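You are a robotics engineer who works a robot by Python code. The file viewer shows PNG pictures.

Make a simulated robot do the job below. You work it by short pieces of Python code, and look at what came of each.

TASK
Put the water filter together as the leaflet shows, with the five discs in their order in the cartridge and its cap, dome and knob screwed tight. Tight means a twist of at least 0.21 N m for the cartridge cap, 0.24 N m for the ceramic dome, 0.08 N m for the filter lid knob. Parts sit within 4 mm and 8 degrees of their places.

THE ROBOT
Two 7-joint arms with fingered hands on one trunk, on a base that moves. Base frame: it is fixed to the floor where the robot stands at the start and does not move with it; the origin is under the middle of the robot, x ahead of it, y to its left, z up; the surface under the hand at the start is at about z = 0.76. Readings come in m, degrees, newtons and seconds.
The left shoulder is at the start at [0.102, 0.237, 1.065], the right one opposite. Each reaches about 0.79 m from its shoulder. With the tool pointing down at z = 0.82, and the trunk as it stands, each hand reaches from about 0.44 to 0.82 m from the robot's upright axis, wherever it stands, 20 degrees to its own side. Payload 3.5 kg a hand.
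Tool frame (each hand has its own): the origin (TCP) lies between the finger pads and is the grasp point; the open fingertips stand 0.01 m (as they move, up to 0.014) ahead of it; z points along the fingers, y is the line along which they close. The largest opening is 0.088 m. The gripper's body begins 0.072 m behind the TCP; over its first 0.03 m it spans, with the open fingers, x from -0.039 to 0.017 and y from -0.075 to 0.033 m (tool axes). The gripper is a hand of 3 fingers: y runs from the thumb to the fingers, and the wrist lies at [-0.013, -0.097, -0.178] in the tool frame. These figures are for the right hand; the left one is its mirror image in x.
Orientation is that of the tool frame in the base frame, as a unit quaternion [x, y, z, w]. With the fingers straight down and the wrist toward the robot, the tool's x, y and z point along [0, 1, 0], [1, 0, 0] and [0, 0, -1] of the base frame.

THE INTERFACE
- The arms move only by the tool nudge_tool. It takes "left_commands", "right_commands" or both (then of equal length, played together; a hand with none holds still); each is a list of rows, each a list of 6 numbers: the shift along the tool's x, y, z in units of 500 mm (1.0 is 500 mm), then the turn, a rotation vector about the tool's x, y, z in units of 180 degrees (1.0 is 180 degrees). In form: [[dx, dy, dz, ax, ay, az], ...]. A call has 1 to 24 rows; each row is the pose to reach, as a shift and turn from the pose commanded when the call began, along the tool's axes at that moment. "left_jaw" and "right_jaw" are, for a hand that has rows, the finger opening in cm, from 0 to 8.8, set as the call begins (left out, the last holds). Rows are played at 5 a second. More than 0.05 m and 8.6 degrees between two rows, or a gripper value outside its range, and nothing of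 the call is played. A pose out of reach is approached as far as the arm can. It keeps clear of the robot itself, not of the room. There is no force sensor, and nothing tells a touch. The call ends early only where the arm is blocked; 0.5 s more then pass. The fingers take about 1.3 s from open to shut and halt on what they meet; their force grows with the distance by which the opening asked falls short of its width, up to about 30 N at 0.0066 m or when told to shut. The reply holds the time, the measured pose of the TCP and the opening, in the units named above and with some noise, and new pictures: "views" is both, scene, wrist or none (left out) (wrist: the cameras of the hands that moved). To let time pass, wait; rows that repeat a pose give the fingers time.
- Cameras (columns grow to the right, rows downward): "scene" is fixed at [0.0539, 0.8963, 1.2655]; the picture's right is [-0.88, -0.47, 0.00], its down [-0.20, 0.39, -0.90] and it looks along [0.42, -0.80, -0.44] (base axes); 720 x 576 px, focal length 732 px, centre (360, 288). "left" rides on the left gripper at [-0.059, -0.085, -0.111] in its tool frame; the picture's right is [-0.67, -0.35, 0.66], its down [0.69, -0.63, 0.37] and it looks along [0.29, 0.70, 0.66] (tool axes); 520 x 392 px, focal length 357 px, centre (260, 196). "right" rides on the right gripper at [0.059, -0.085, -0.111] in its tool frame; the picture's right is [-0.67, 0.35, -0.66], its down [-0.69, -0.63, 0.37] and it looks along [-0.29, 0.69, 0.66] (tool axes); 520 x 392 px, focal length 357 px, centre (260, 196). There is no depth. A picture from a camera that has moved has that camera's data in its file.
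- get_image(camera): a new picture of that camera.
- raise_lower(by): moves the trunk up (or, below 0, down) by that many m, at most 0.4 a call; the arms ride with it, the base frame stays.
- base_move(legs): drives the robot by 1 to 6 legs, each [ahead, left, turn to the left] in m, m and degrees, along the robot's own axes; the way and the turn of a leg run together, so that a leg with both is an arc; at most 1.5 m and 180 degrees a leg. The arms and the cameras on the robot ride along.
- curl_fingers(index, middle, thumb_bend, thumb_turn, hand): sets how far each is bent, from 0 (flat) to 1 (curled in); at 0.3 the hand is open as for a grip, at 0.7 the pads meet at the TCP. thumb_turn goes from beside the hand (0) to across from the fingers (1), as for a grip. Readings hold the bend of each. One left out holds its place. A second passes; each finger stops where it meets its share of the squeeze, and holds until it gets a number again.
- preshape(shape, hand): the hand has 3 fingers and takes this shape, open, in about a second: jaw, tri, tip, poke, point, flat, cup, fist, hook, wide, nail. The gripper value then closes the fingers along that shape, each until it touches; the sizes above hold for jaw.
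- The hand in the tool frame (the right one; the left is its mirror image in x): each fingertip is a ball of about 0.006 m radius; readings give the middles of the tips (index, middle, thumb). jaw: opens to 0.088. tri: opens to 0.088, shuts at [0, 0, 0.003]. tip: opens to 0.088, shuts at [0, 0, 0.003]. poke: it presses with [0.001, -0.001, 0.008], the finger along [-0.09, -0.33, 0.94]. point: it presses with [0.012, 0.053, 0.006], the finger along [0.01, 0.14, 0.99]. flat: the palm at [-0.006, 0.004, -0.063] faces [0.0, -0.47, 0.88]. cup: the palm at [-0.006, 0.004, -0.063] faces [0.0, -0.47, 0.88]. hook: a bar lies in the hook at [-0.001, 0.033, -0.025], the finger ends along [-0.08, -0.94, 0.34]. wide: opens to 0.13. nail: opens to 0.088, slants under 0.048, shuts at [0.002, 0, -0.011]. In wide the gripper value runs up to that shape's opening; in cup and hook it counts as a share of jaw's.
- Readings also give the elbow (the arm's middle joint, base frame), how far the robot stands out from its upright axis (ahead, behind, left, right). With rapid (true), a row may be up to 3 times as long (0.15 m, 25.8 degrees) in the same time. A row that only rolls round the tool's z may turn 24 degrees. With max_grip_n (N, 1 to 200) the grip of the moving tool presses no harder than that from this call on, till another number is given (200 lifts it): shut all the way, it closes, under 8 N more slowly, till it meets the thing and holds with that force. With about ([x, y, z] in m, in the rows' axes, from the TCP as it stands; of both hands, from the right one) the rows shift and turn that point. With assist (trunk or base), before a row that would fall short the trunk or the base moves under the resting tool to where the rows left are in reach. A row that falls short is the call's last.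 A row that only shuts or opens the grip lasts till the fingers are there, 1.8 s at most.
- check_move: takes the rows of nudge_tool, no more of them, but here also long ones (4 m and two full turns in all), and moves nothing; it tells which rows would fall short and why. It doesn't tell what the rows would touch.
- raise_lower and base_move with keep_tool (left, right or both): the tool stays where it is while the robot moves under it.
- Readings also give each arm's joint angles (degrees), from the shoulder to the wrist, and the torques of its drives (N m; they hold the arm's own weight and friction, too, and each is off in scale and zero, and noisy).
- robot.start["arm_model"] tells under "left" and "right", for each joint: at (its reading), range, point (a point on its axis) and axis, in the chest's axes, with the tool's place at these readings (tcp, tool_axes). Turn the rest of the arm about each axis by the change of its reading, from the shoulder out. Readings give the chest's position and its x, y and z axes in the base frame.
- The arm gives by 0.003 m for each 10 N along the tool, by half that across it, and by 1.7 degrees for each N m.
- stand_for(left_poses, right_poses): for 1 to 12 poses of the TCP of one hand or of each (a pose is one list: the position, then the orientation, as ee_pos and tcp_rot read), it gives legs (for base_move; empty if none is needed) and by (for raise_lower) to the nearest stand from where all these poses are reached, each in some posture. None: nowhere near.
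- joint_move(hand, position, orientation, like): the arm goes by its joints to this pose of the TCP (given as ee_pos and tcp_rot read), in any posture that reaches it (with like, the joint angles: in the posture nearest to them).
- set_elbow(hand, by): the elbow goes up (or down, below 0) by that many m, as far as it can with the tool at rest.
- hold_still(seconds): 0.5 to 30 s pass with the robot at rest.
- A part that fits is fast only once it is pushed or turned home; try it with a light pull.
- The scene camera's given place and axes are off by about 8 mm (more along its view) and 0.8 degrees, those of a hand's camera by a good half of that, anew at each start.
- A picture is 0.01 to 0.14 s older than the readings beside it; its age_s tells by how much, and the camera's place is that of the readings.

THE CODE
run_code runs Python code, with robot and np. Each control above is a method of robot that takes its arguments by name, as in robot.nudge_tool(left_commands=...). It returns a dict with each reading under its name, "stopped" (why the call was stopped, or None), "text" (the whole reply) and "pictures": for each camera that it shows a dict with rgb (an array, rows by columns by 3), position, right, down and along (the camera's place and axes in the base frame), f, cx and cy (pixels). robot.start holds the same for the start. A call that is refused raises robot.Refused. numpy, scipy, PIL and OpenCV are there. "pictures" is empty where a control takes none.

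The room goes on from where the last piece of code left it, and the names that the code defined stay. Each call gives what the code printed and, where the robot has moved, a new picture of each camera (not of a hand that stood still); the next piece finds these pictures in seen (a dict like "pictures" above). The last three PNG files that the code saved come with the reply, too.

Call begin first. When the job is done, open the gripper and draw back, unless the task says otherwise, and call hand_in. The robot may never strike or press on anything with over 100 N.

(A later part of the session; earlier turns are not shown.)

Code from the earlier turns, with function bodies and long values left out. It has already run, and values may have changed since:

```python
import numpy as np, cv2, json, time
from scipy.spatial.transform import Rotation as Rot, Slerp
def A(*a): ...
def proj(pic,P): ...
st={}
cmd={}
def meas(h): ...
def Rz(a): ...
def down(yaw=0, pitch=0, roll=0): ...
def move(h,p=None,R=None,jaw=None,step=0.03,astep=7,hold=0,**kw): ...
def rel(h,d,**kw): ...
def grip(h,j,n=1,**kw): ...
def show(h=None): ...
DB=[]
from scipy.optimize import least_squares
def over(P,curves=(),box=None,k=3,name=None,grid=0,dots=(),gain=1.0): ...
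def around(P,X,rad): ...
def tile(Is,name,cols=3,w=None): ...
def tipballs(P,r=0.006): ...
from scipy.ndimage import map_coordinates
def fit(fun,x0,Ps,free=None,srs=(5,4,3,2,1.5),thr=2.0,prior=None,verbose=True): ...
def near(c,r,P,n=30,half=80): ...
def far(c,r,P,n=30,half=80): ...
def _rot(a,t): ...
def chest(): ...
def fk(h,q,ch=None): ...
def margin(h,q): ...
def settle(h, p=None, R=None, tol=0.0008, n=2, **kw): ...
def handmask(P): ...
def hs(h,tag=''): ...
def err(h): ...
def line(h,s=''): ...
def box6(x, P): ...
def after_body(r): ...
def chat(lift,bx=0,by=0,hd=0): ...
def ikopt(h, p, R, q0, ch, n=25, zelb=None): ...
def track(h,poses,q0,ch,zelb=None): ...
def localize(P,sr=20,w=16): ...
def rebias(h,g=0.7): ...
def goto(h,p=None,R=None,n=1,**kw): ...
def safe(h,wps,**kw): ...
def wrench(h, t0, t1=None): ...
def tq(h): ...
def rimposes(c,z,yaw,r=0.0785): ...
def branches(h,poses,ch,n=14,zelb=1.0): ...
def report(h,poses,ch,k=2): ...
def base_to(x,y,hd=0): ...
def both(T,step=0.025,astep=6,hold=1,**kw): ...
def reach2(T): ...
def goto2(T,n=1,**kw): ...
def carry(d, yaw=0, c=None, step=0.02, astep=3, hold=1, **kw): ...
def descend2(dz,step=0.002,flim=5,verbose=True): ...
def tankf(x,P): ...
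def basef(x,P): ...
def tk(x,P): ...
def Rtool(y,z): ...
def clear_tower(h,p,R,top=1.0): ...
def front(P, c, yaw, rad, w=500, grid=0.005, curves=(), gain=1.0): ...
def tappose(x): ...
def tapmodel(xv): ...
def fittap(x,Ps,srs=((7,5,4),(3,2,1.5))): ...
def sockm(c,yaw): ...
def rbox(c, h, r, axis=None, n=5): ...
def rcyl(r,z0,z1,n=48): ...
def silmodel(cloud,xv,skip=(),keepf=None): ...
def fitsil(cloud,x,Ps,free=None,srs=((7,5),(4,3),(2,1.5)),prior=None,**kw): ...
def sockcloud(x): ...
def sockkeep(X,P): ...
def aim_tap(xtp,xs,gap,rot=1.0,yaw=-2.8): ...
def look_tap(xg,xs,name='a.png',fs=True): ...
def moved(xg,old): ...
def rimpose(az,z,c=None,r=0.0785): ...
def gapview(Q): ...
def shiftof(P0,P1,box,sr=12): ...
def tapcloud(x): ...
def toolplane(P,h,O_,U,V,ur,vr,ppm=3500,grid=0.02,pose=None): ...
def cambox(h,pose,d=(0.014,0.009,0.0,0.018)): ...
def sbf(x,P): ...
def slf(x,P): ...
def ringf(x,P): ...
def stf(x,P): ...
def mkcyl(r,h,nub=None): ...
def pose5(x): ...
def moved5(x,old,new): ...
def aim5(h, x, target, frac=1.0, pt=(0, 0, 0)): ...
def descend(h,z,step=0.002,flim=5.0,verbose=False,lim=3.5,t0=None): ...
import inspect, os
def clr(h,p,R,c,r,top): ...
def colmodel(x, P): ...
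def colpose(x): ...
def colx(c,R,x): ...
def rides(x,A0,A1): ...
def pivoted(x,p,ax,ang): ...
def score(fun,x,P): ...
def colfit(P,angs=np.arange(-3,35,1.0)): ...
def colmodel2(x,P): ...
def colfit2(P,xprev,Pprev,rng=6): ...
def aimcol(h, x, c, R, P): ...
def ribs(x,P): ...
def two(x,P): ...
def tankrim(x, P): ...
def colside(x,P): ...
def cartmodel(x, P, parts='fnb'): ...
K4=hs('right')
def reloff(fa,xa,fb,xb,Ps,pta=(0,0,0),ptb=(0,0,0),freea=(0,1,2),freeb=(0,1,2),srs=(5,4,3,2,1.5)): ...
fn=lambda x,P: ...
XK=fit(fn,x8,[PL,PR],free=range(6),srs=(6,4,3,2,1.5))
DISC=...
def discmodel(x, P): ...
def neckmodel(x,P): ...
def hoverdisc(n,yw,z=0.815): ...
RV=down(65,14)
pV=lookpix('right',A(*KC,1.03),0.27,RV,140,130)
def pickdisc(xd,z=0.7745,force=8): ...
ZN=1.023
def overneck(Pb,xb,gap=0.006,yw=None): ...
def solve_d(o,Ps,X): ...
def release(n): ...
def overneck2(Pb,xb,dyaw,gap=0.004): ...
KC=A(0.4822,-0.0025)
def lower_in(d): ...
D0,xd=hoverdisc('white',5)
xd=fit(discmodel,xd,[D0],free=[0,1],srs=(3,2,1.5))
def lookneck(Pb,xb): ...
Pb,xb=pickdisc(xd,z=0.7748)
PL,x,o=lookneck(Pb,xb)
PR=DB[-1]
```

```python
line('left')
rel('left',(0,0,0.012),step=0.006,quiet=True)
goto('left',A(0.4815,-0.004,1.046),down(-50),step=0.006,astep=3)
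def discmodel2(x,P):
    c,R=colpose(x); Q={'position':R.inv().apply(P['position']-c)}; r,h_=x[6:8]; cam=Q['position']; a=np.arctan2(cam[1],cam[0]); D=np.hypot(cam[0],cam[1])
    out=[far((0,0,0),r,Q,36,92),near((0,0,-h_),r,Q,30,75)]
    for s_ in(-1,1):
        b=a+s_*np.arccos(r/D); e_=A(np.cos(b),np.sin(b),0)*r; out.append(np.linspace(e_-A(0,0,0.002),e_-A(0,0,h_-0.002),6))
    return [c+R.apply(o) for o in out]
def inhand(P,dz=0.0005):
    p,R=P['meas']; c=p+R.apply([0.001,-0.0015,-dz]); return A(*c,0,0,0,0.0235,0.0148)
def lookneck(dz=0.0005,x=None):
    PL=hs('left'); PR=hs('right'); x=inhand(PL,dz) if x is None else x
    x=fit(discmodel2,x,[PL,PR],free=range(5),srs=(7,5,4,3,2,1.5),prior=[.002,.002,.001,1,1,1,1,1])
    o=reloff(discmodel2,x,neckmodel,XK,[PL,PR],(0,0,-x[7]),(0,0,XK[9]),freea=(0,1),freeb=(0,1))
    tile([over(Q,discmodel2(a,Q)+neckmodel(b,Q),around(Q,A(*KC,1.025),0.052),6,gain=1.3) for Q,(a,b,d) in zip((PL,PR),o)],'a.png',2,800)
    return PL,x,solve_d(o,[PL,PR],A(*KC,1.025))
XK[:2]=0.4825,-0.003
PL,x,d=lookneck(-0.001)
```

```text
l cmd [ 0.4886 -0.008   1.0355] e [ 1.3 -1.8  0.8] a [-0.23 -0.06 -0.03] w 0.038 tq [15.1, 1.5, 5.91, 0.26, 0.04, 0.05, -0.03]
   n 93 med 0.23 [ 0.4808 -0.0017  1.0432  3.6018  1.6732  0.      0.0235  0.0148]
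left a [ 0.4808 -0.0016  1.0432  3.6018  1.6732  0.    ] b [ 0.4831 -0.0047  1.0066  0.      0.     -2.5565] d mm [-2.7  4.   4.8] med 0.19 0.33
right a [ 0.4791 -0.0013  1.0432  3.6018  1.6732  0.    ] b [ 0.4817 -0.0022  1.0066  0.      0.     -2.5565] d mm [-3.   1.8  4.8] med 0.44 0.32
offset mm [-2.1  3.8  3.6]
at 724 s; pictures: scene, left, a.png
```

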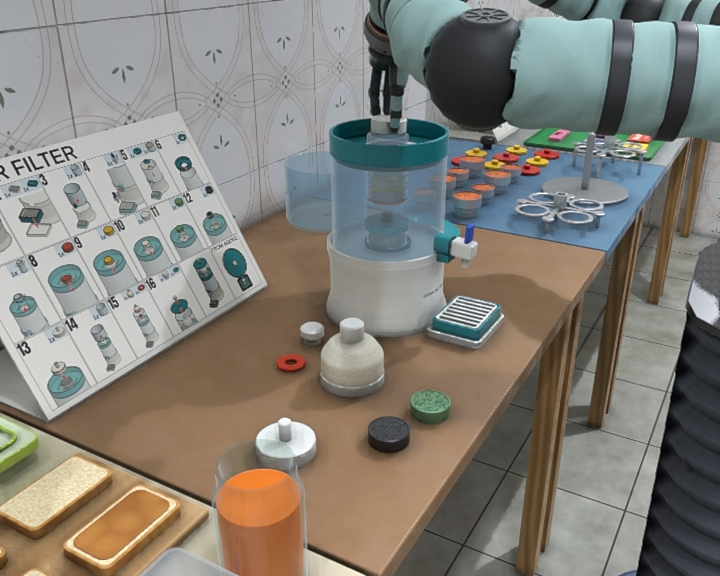

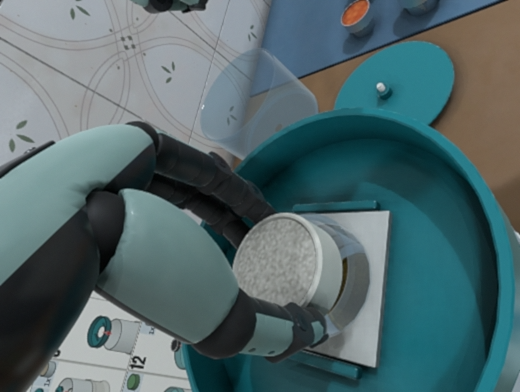

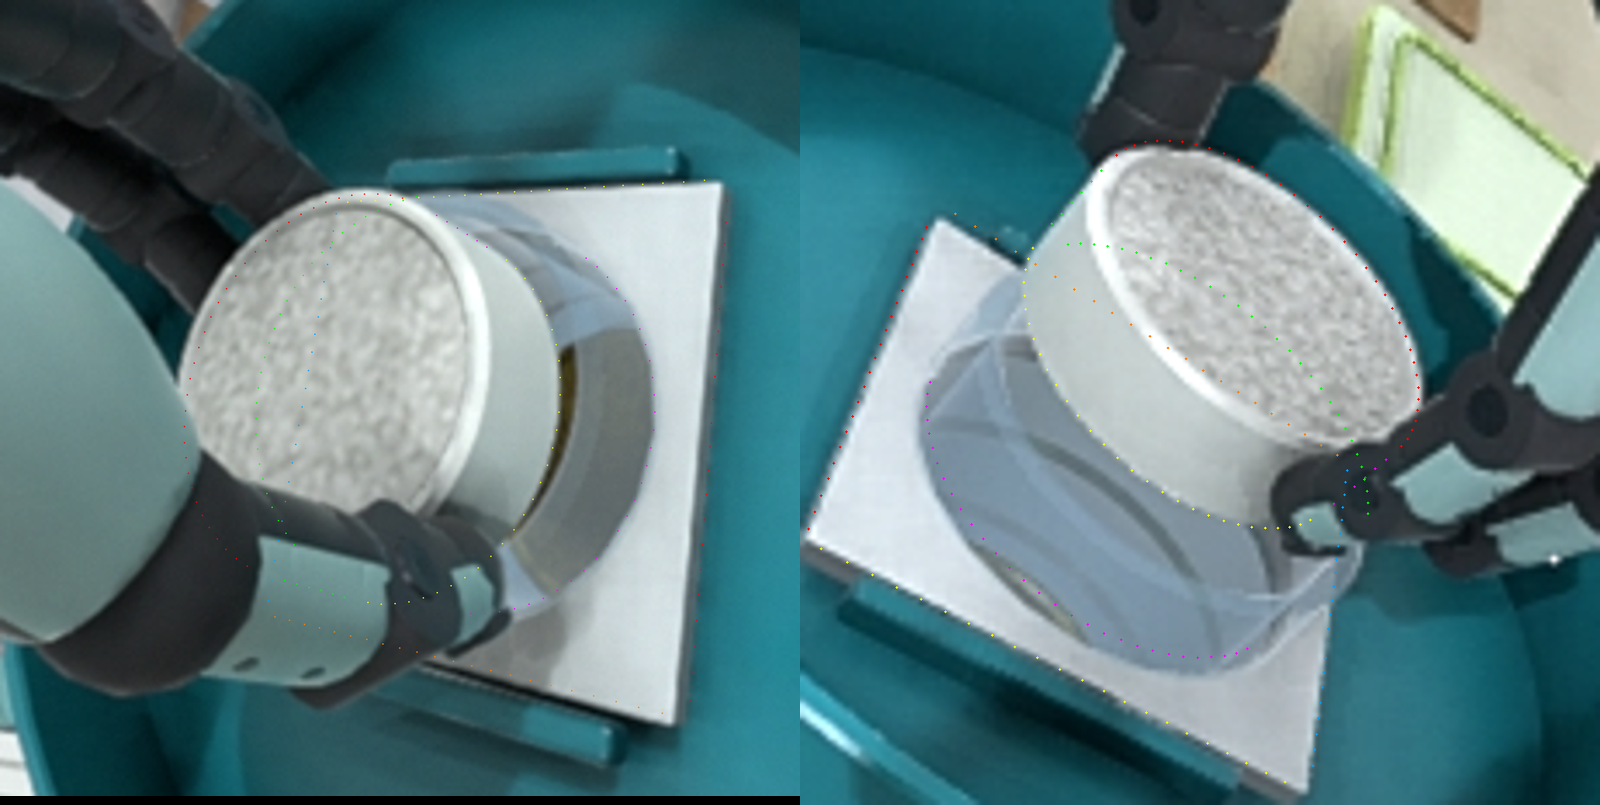

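```python
open('lib18.py','a').write('''
def gray(P,s=0.8):
    return cv2.GaussianBlur(cv2.cvtColor(P['rgb'],cv2.COLOR_RGB2GRAY).astype(np.float32),(0,0),s)
def texfit(Pr,xr,P,x0,r=0.0185,dz=-0.0005):
    g=np.arange(-r,r,0.0004); U=np.array([(a,b,dz) for a in g for b in g if a*a+b*b<r*r])
    def pts(x): c,R=colpose(x); return c+R.apply(U)
    ok=np.ones(len(U),bool)
    for Q,x in((Pr,xr),(P,x0)):
        q=proj(Q,pts(x)).astype(int); ok&=cv2.erode(Q['mask'],np.ones((5,5),np.uint8))[np.clip(q[:,1],0,391),np.clip(q[:,0],0,519)]>0
    U=U[ok]; x=np.array(x0)
    for s_ in(2.5,1.5,0.8):
        hp=lambda Q:gray(Q,s_)-gray(Q,s_*4)
        Ga,Gb=hp(Pr),hp(P); q=proj(Pr,pts(xr)); a=map_coordinates(Ga,[q[:,1],q[:,0]],order=1); a=(a-a.mean())/a.std()
        def res(y):
            xx=x.copy(); xx[:6]=y*[.001,.001,.001,1,1,1]; q=proj(P,pts(xx)); b=map_coordinates(Gb,[q[:,1],q[:,0]],order=1); return (b-b.mean())/b.std()-a
        o=least_squares(res,x[:6]/[.001,.001,.001,1,1,1],loss='soft_l1',diff_step=None,x_scale=1.0,jac='3-point'); x[:6]=o.x*[.001,.001,.001,1,1,1]
    print('texfit',x[:6].round(4),'ncc %.2f'%(1-np.mean(o.fun**2)/2),len(U)); return x
''');exec(open('lib18.py').read())
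Pa=DB[Pb['id']-1]; xa=A(0.3313,0.3921,0.775,0,0,0,0.0235,0.0148); xa=fit(discmodel2,xa,[Pa],free=[0,1],srs=(3,2,1.5))
x0=rides(xa,Pa['meas'],PL['meas']); x0[:3]=x[:3]; x0[3:5]=0
xt_=texfit(Pa,xa,PL,x0)
x0=rides(xa,Pa['meas'],Pb['meas']); x0[:3]+=Pb['meas'][1].apply([0,-0.0025,0]); texfit(Pa,xa,Pb,x0)
over(PL,discmodel(xt_,PL),(200,170,400,370),4,'a.png')
```

```text
n 43 med 0.25 [0.3312 0.3921 0.775  0.     0.     0.     0.0235 0.0148]
texfit [  0.4787  -0.0012   1.0458   2.5114   0.3415 -55.6344] ncc 0.95 3690
texfit [ 0.3307  0.3894  0.8098  0.8332  2.2454 -0.4223] ncc 0.93 3870
at 724 s; pictures: a.png
```

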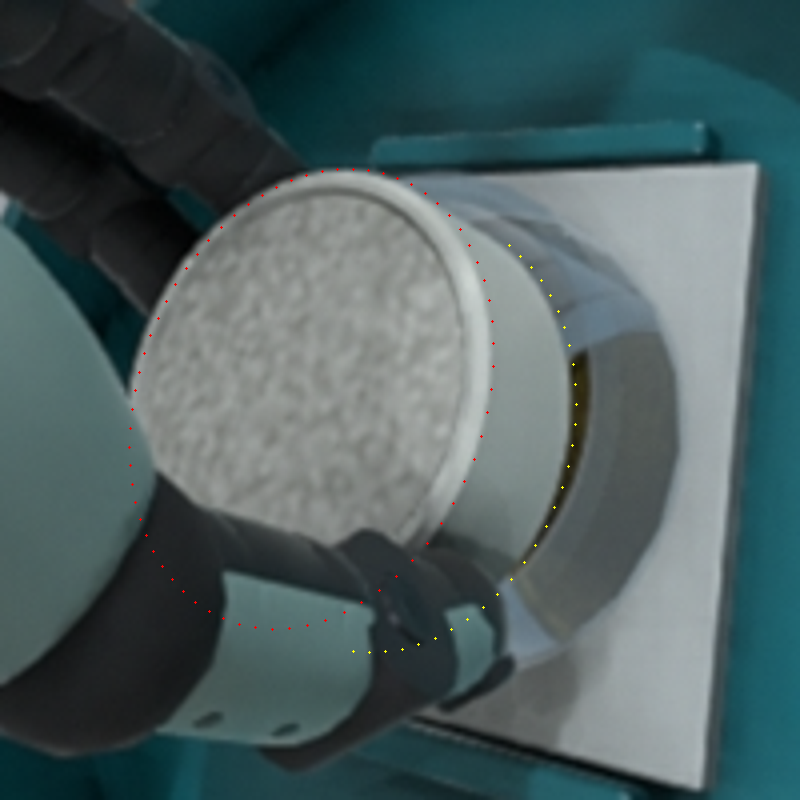

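```python
def adjust(h,c,rv,d,**kw):
    # turn the commanded pose by rv (deg) about c, then shift by d
    D=Rot.from_rotvec(np.radians(rv)); p,R=cmd[h]; return move(h,A(c)+D.apply(p-A(c))+A(d),D*R,hold=2,quiet=True,**kw)
cb=colpose(x)[0]+A(0,0,-0.0148)
adjust('left',cb,[-2.8,-0.8,0],[0.0018,-0.0033,0.0])
x0=rides(x,PL['meas'],meas('left')); x0[3:5]=0
PL,x,d=lookneck(x=x0)
x0=x.copy(); x0[5]=-55.6; xt_=texfit(Pa,xa,PL,x0)
```

```text
n 91 med 0.32 [ 0.4829 -0.0034  1.0439  0.1276  0.5239  0.0948  0.0235  0.0148]
left a [ 0.4829 -0.0034  1.0439  0.1276  0.5239  0.0948] b [ 0.4835 -0.0041  1.0066  0.      0.     -2.5565] d mm [-0.7  0.8  5.5] med 0.27 0.47
right a [ 0.481  -0.0035  1.0439  0.1276  0.5239  0.0948] b [ 0.4817 -0.0021  1.0066  0.      0.     -2.5565] d mm [-0.8 -1.3  5.5] med 0.45 0.32
offset mm [0.  0.5 4.3]
texfit [  0.4837  -0.0038   1.043   -1.5744  -1.882  -55.3935] ncc 0.97 3762
at 725 s; pictures: scene, a.png
```

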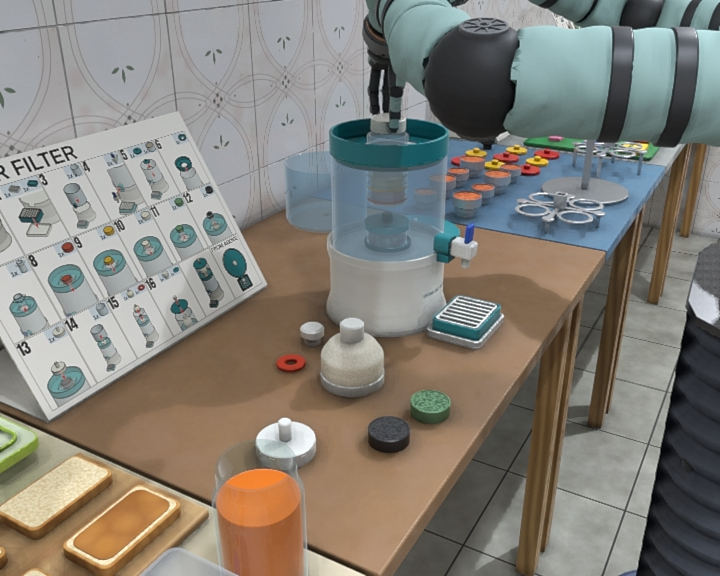

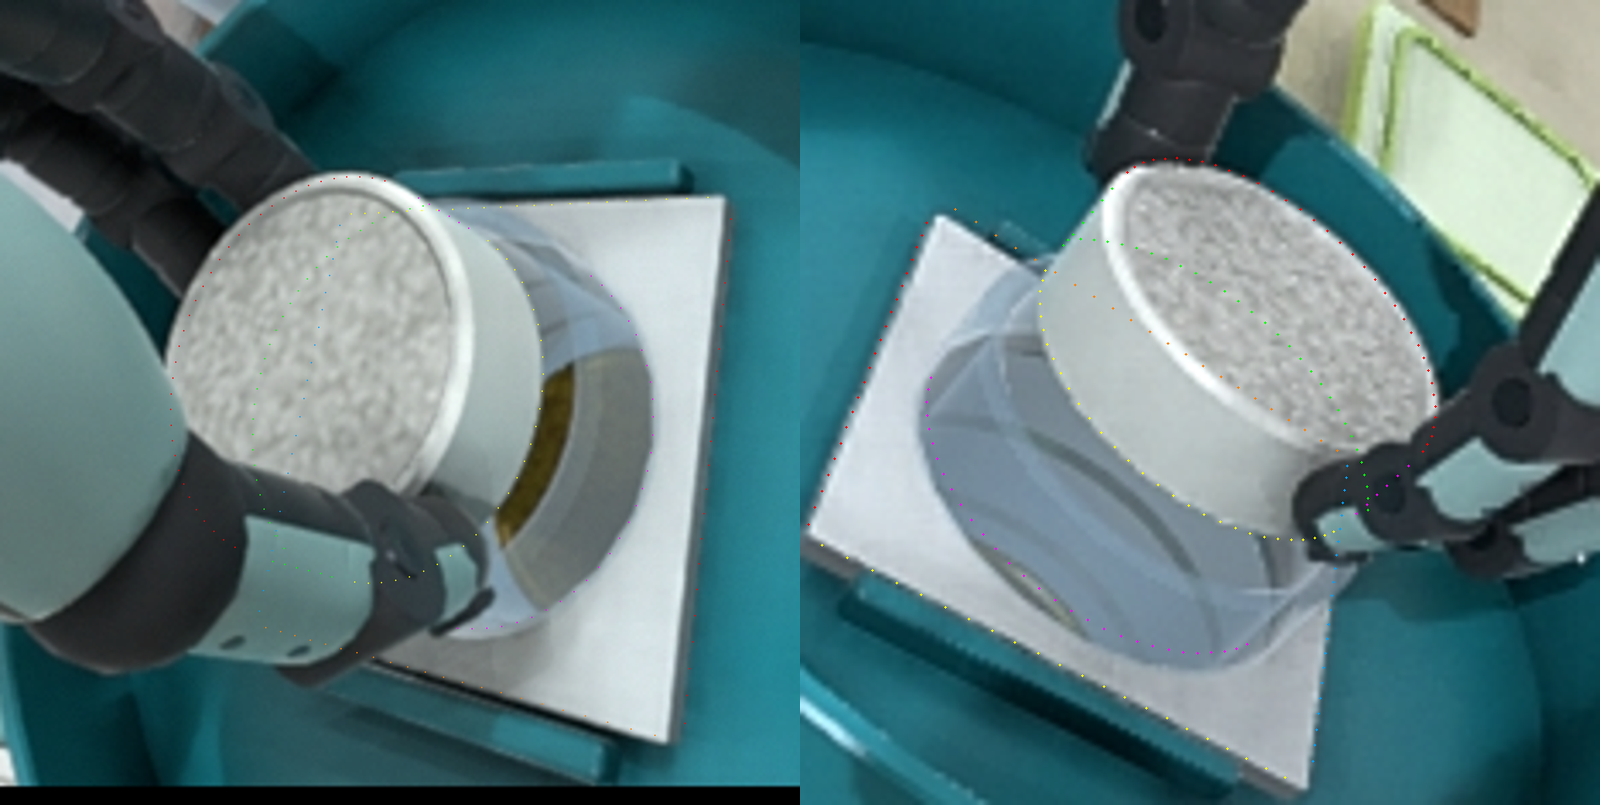

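```python
z=lower_in(d)
if z<1.0345: release('white')
```

```text
z 1.0436 m 1.0410 e [ 0.5  0.7 -2.6] a [ 0.29  0.01 -0.01] F [-0. -0. -0.] w 0.0382
  z 1.0421 m 1.0402 e [ 0.1 -0.1 -1.9] a [ 0.29  0.01 -0.01] F [ 2.  -1.9  0.4] w 0.0382
  z 1.0406 m 1.0381 e [-0.4 -0.9 -2.5] a [0.28 0.01 0.03] F [-0.9  0.7 -0.1] w 0.0382
  z 1.0391 m 1.0369 e [ 0.8 -0.6 -2.2] a [0.28 0.01 0.03] F [-1.   1.   0.3] w 0.0382
  z 1.0376 m 1.0357 e [-1.   0.3 -1.9] a [ 0.29  0.01 -0.01] F [-2.3  1.4  0.6] w 0.0382
  z 1.0361 m 1.0343 e [ 0.1  1.7 -1.8] a [ 0.29  0.01 -0.01] F [ 3.  -2.   0.1] w 0.0382
  z 1.0346 m 1.0323 e [-1.4 -0.1 -2.3] a [ 0.18 -0.03  0.13] F [-2.3  0.5  2. ] w 0.0374
  z 1.0331 m 1.0319 e [-1.  -0.1 -1.2] a [ 0.11 -0.18  0.03] F [-3.7  0.5  4.7] w 0.0382
CONTACT z 1.0331 meas [ 0.482  -0.0069  1.0319] e [-1.  -0.1 -1.2] a [ 0.11 -0.18  0.03] F [-3.7  0.5  4.7] T [ 0.09 -0.44  0.28]
no view [ 0.529  -0.004   1.0706] 0.01769702738796486
cam [0.3828 0.0256 1.1702]
at 734 s; pictures: scene, left, b.png, a.png
```

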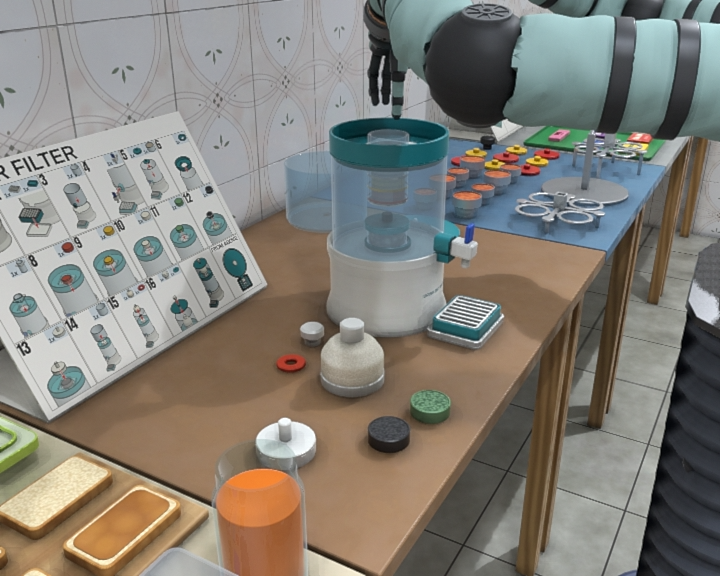

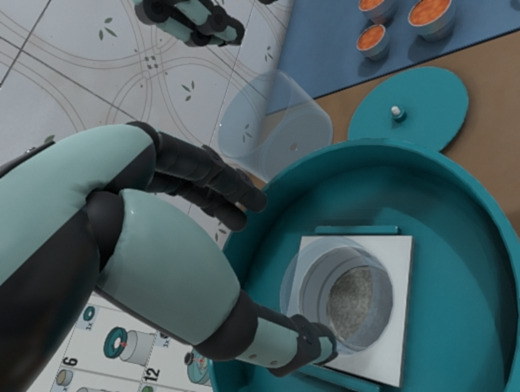

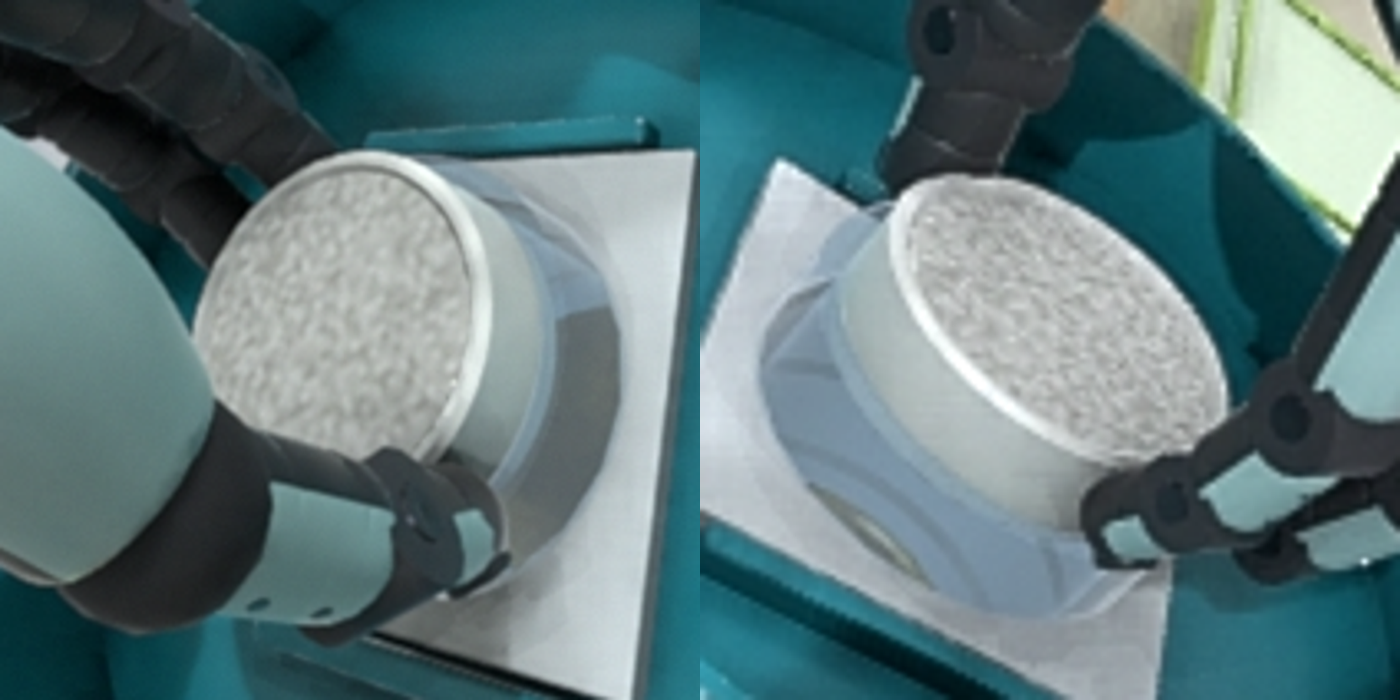

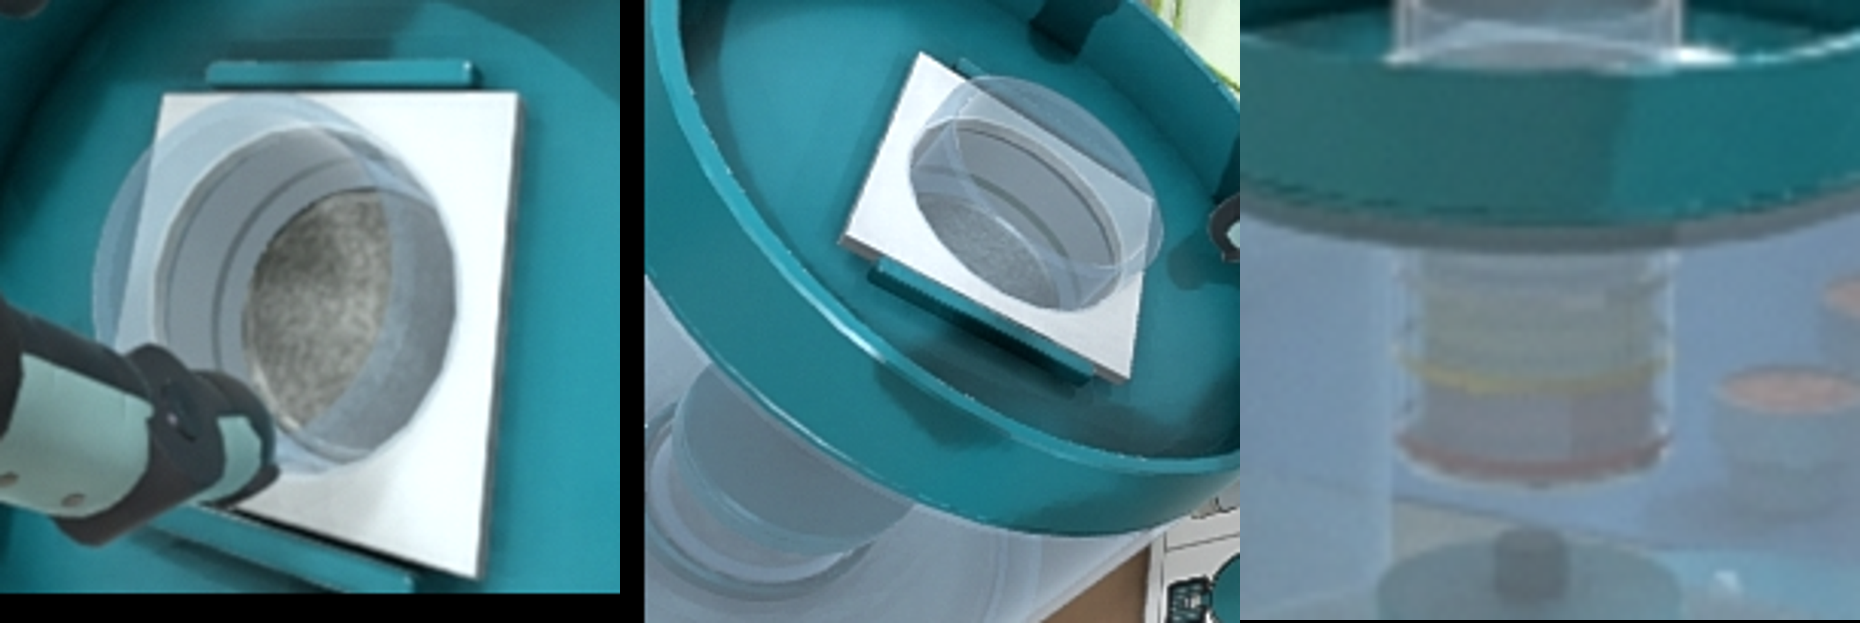

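```python
def topfit(z0,Qs,name='c.png'):
    f=lambda x,P:[colpose(x)[0]+colpose(x)[1].apply(far((0,0,0),0.0235,{'position':P['position']-A(x[:3])},30,55))]
    x=fit(f,A(*KC,z0,0,0,0),Qs,free=range(5),srs=(6,4,3,2),prior=[.0007,.0007,.005,3,3,1])
    tile([over(Q,f(x,Q),around(Q,A(*KC,1.0),0.045),5,gain=1.4) for Q in Qs],name,2,600); return x
topfit(0.975,DB[-3:-1])
safe('left',[(A(0.42,0.17,1.07),down(-45)),(A(0.33,0.215,0.92),down(-45))])
D0,xd=hoverdisc('green',-45); xd[7]=0.0148; xd=fit(discmodel,xd,[D0],free=[0,1],srs=(3,2,1.5))
Pb,xb=pickdisc(xd,z=0.7748); Pa=DB[Pb['id']-1]; xa=fit(discmodel2,xd,[Pa],free=[0,1],srs=(3,2,1.5))
xt_=texfit(Pa,xa,Pb,rides(xa,Pa['meas'],Pb['meas']))
```

```text
n 55 med 0.37 [  0.4822   0.0008   0.9795 -10.3397   2.7197   0.    ]
   n 79 med 0.23 [0.3205 0.2175 0.775  0.     0.     0.     0.0235 0.016 ]
   n 80 med 0.21 [0.3202 0.2176 0.775  0.     0.     0.     0.0235 0.0148]
at [0.3204 0.2176 0.7762] e [0.9 0.7 1.4]
at grip [ 0.001  -0.0006  0.0002]
   n 57 med 0.25 [0.3214 0.2177 0.775  0.     0.     0.     0.0235 0.0148]
w 0.041 [[-0.0056, 0.026, 0.003], [0.0089, 0.0244, 0.0031], [0.0002, -0.0276, 0.0011]]
   n 40 med 0.11 [ 0.3193  0.2168  0.8073 -1.1383  0.8322  0.0437  0.0235  0.0148]
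w 0.0394
   n 39 med 0.22 [0.3215 0.2177 0.775  0.     0.     0.     0.0235 0.0148]
texfit [ 0.3213  0.2161  0.8047 -0.9749  0.5856 -0.4614] ncc 1.00 3682
at 749 s; pictures: scene, left, c.png, a.png
```

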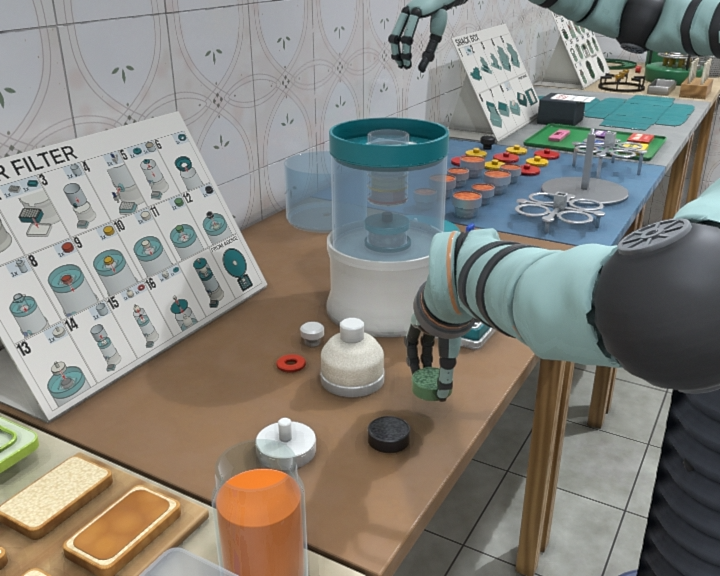

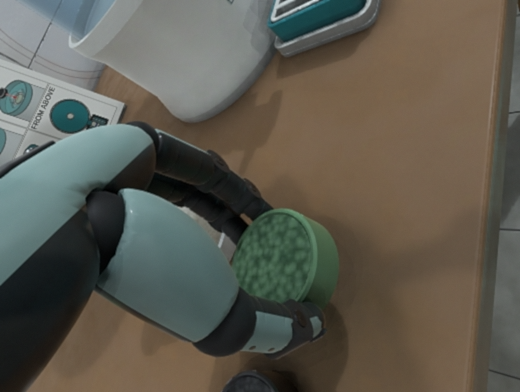

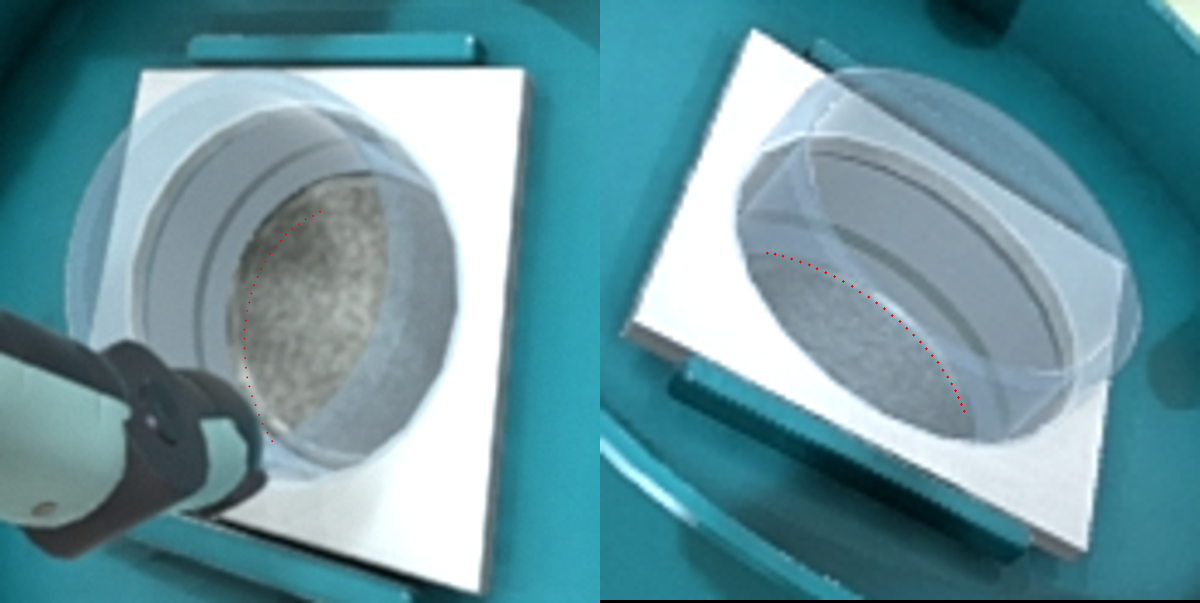

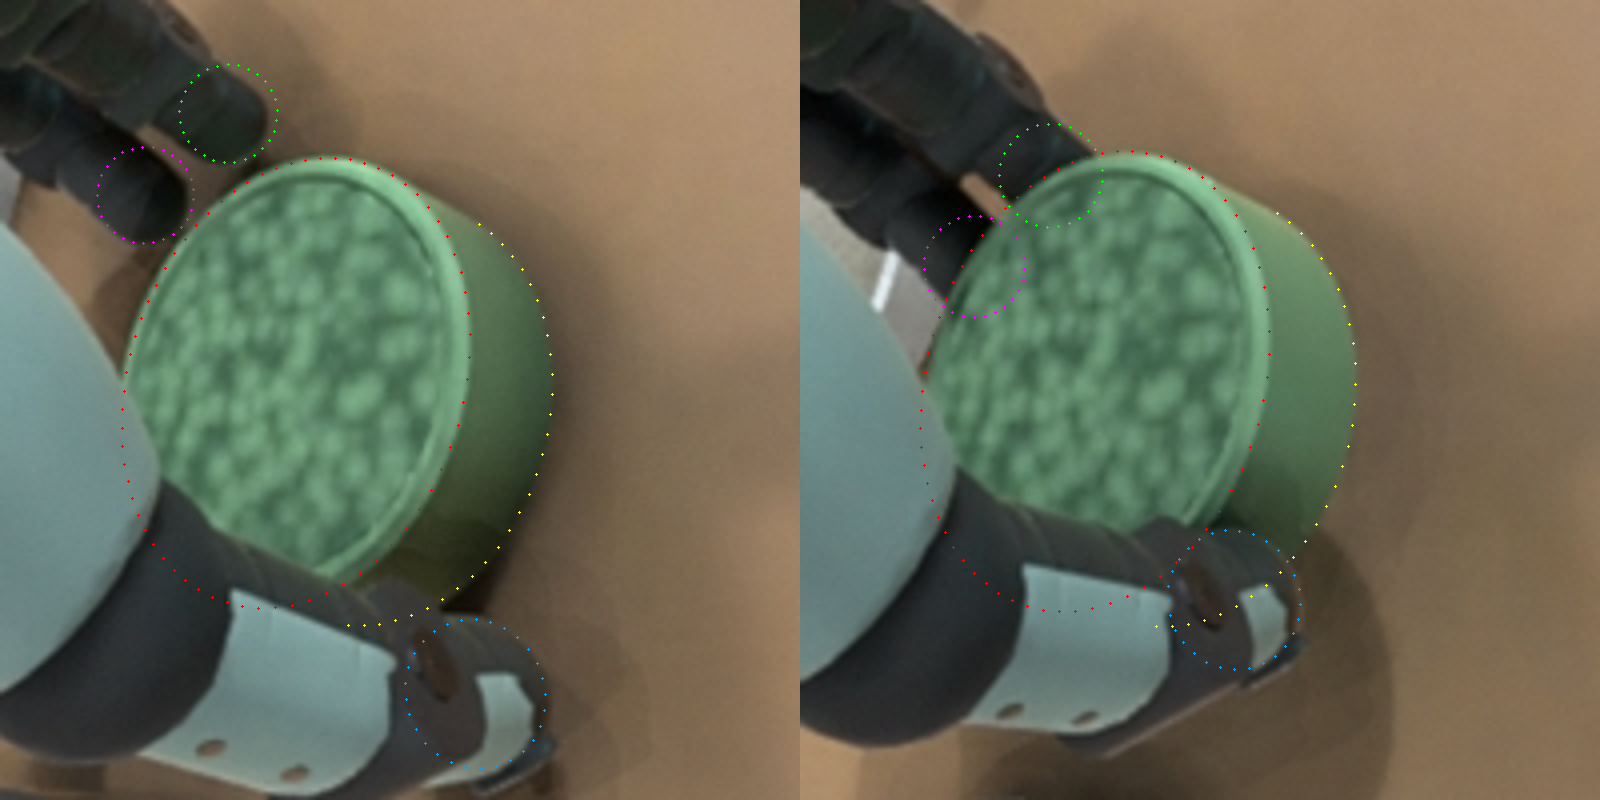

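```python
def bring(xt_,Pb,dyaw):
    xb=xt_.copy(); pT,RT=aimcol('left',xb,A(*KC,ZN+xb[7]+0.006),Rz(xb[5]+dyaw),Pb)
    p0,R0_=cmd['left']
    safe('left',[(A(p0[0]+0.01,p0[1],0.92),R0_),(A(0.43,0.17,1.075),RT),(A(pT[0],pT[1],1.075),RT)],step=0.025); goto('left',pT+A(0,0,0.004),RT,step=0.012); move('left',pT,RT,hold=2,quiet=True)
    x0=rides(xb,Pb['meas'],meas('left')); return lookneck(x=x0)
KC=A(0.483,-0.0035)
xb[3:6]=xt_[3:6]; xb[:3]=(xb[:3]+xt_[:3])/2
PL,x,d=bring(xb,Pb,-5)
```

```text
n 107 med 0.20 [ 0.4816 -0.0027  1.0434  1.4784 -0.8668 -5.3968  0.0235  0.0148]
left a [ 0.4839 -0.0042  1.0434  1.4784 -0.8668 -5.3968] b [ 0.4836 -0.0041  1.0066  0.      0.     -2.5565] d mm [0.6 0.2 5. ] med 0.17 0.29
right a [ 0.4816 -0.0027  1.0434  1.4784 -0.8668 -5.3968] b [ 0.4818 -0.0038  1.0066  0.      0.     -2.5565] d mm [0.  1.4 5. ] med 0.12 0.30
offset mm [-0.3  0.4  5.9]
at 756 s; pictures: scene, left, a.png
```

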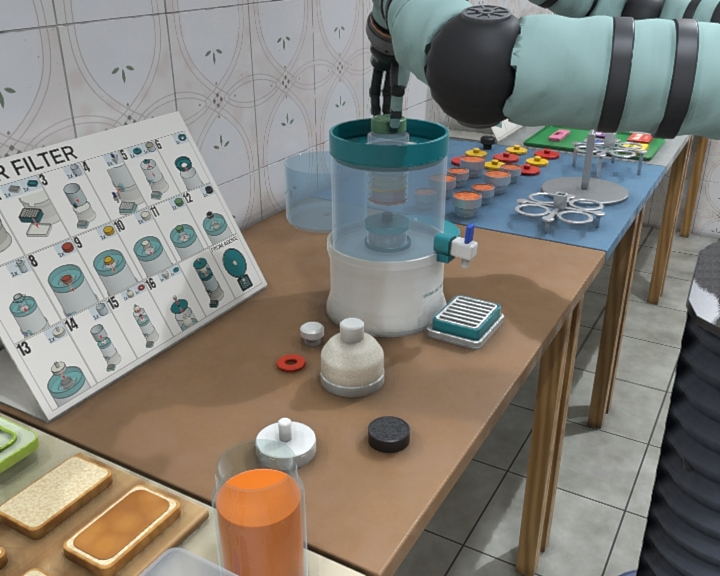

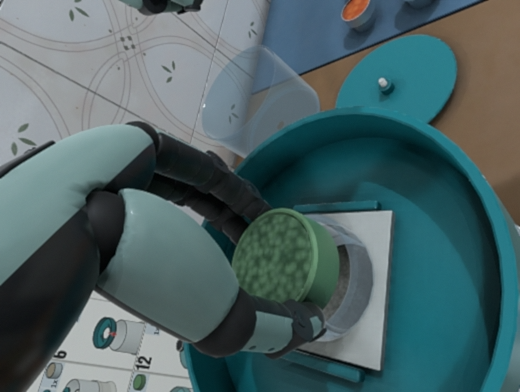

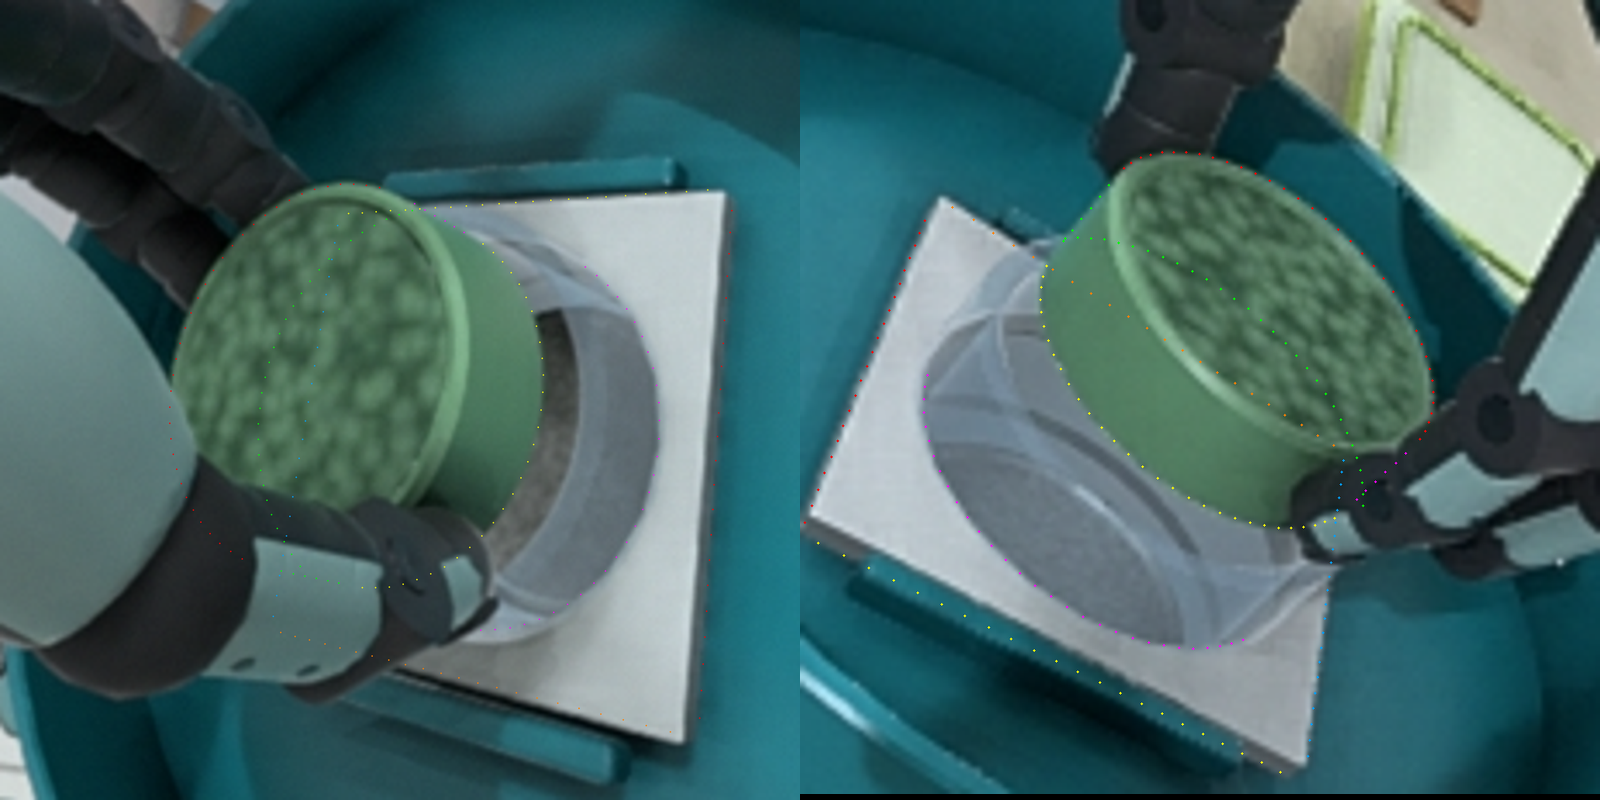

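```python
PLw=[Q for Q in DB[-12:] if Q['h']=='left' and abs(Q['meas'][0][2]-1.063)<0.006 and abs(Q['meas'][0][0]-0.482)<0.01][0]; PRw=DB[-1]
Is=[]
for Q in(PLw,PRw):
    b=fit(neckmodel,XK,[Q],free=[0,1],srs=(3,2,1.5),verbose=False); print(b[:3])
    cs=[far((b[0],b[1],z),0.0235,Q,60,70) for z in(0.970,0.976,0.982)]
    Is.append(over(Q,cs,around(Q,A(*KC,0.995),0.035),8,gain=1.5))
tile(Is,'a.png',2,850)
Q=K4; over(Q,[near((0.5369,-0.1479,z),0.0268,Q,50,70) for z in(0.765,0.780,0.795,0.810)],(90,220,230,360),6,'b.png',gain=1.3)
```

```text
[ 0.4826 -0.0044  1.0066]
[ 0.4818 -0.0038  1.0066]
at 756 s; pictures: a.png, b.png
```

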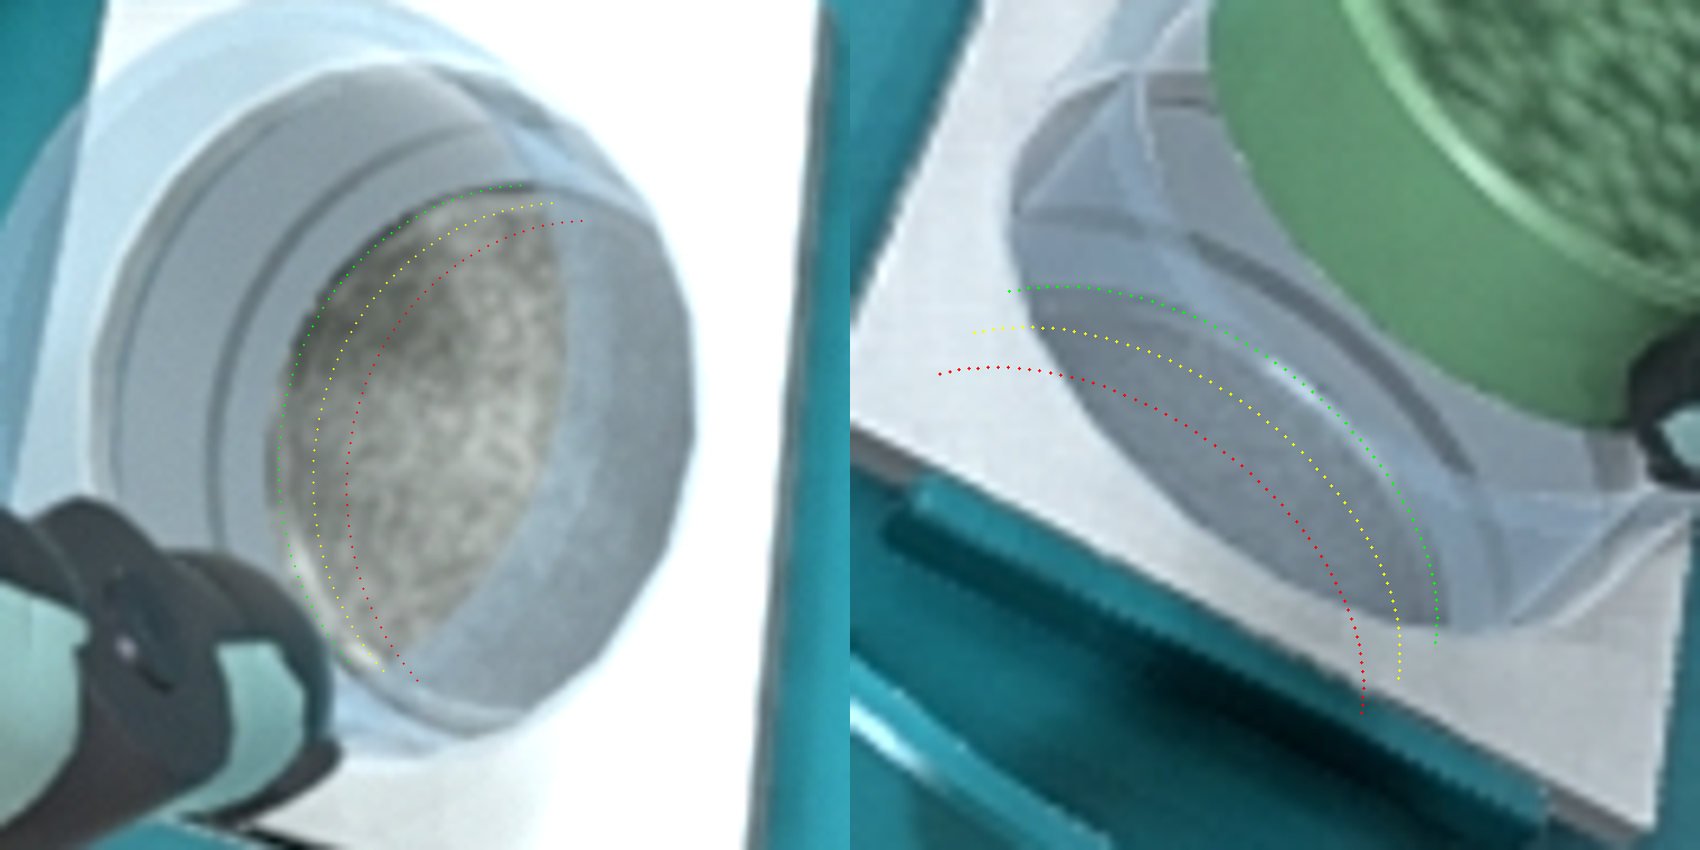

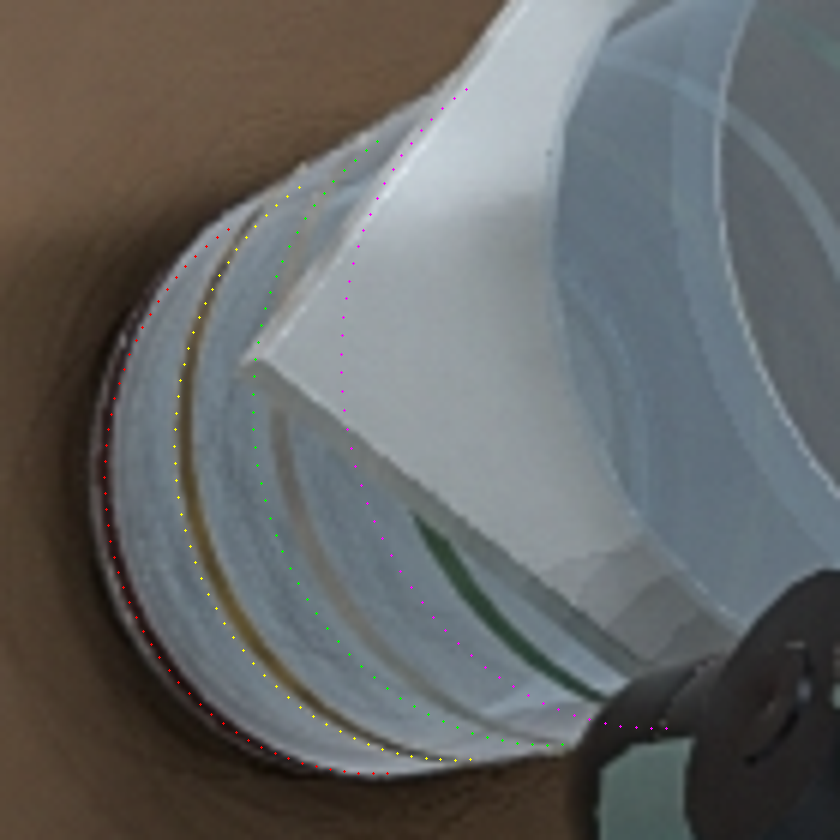

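```python
def release(n,ztop):
    rel('left',(0,0,0.0015),hold=1,quiet=True)
    grip('left',6.0,4)
    rel('left',(0.008,0.012,0.035),step=0.015,hold=2,quiet=True)
    PL=hs('left'); PR=hs('right'); Is=[]
    for Q in(PL,PR):
        b=fit(neckmodel,XK,[Q],free=[0,1],srs=(3,2,1.5),verbose=False)
        Is.append(over(Q,[far((b[0],b[1],ztop),0.0235,Q,60,100)],around(Q,A(*KC,1.01),0.042),7,gain=1.4))
    tile(Is,'a.png',2,750)
z=lower_in(d)
if z<1.0345: release('green',0.9995)
```

```text
z 1.0404 m 1.0403 e [-1.   0.9 -0.1] a [0.01 0.16 0.17] F [-0. -0. -0.] w 0.0394
  z 1.0389 m 1.0380 e [-0.4  0.  -0.9] a [0.01 0.16 0.17] F [-0.8  0.2  0.1] w 0.0394
  z 1.0374 m 1.0373 e [ 1.3  0.3 -0.1] a [-0.03  0.27  0.06] F [-1.8  0.5 -0.1] w 0.0394
  z 1.0359 m 1.0366 e [ 1.  -0.1  0.7] a [0.01 0.16 0.17] F [ 2.7 -2.2  0.9] w 0.0394
  z 1.0344 m 1.0358 e [0.4 0.5 1.4] a [0.01 0.16 0.17] F [ 0.5 -0.4  0.1] w 0.0394
  z 1.0329 m 1.0334 e [1.2 1.4 0.5] a [-0.1   0.12  0.17] F [ 0.9 -0.6  4. ] w 0.0394
CONTACT z 1.0329 meas [ 0.4841 -0.0036  1.0334] e [1.2 1.4 0.5] a [-0.1   0.12  0.17] F [ 0.9 -0.6  4. ] T [0.34 0.24 0.04]
at 764 s; pictures: scene, left, b.png, a.png
```

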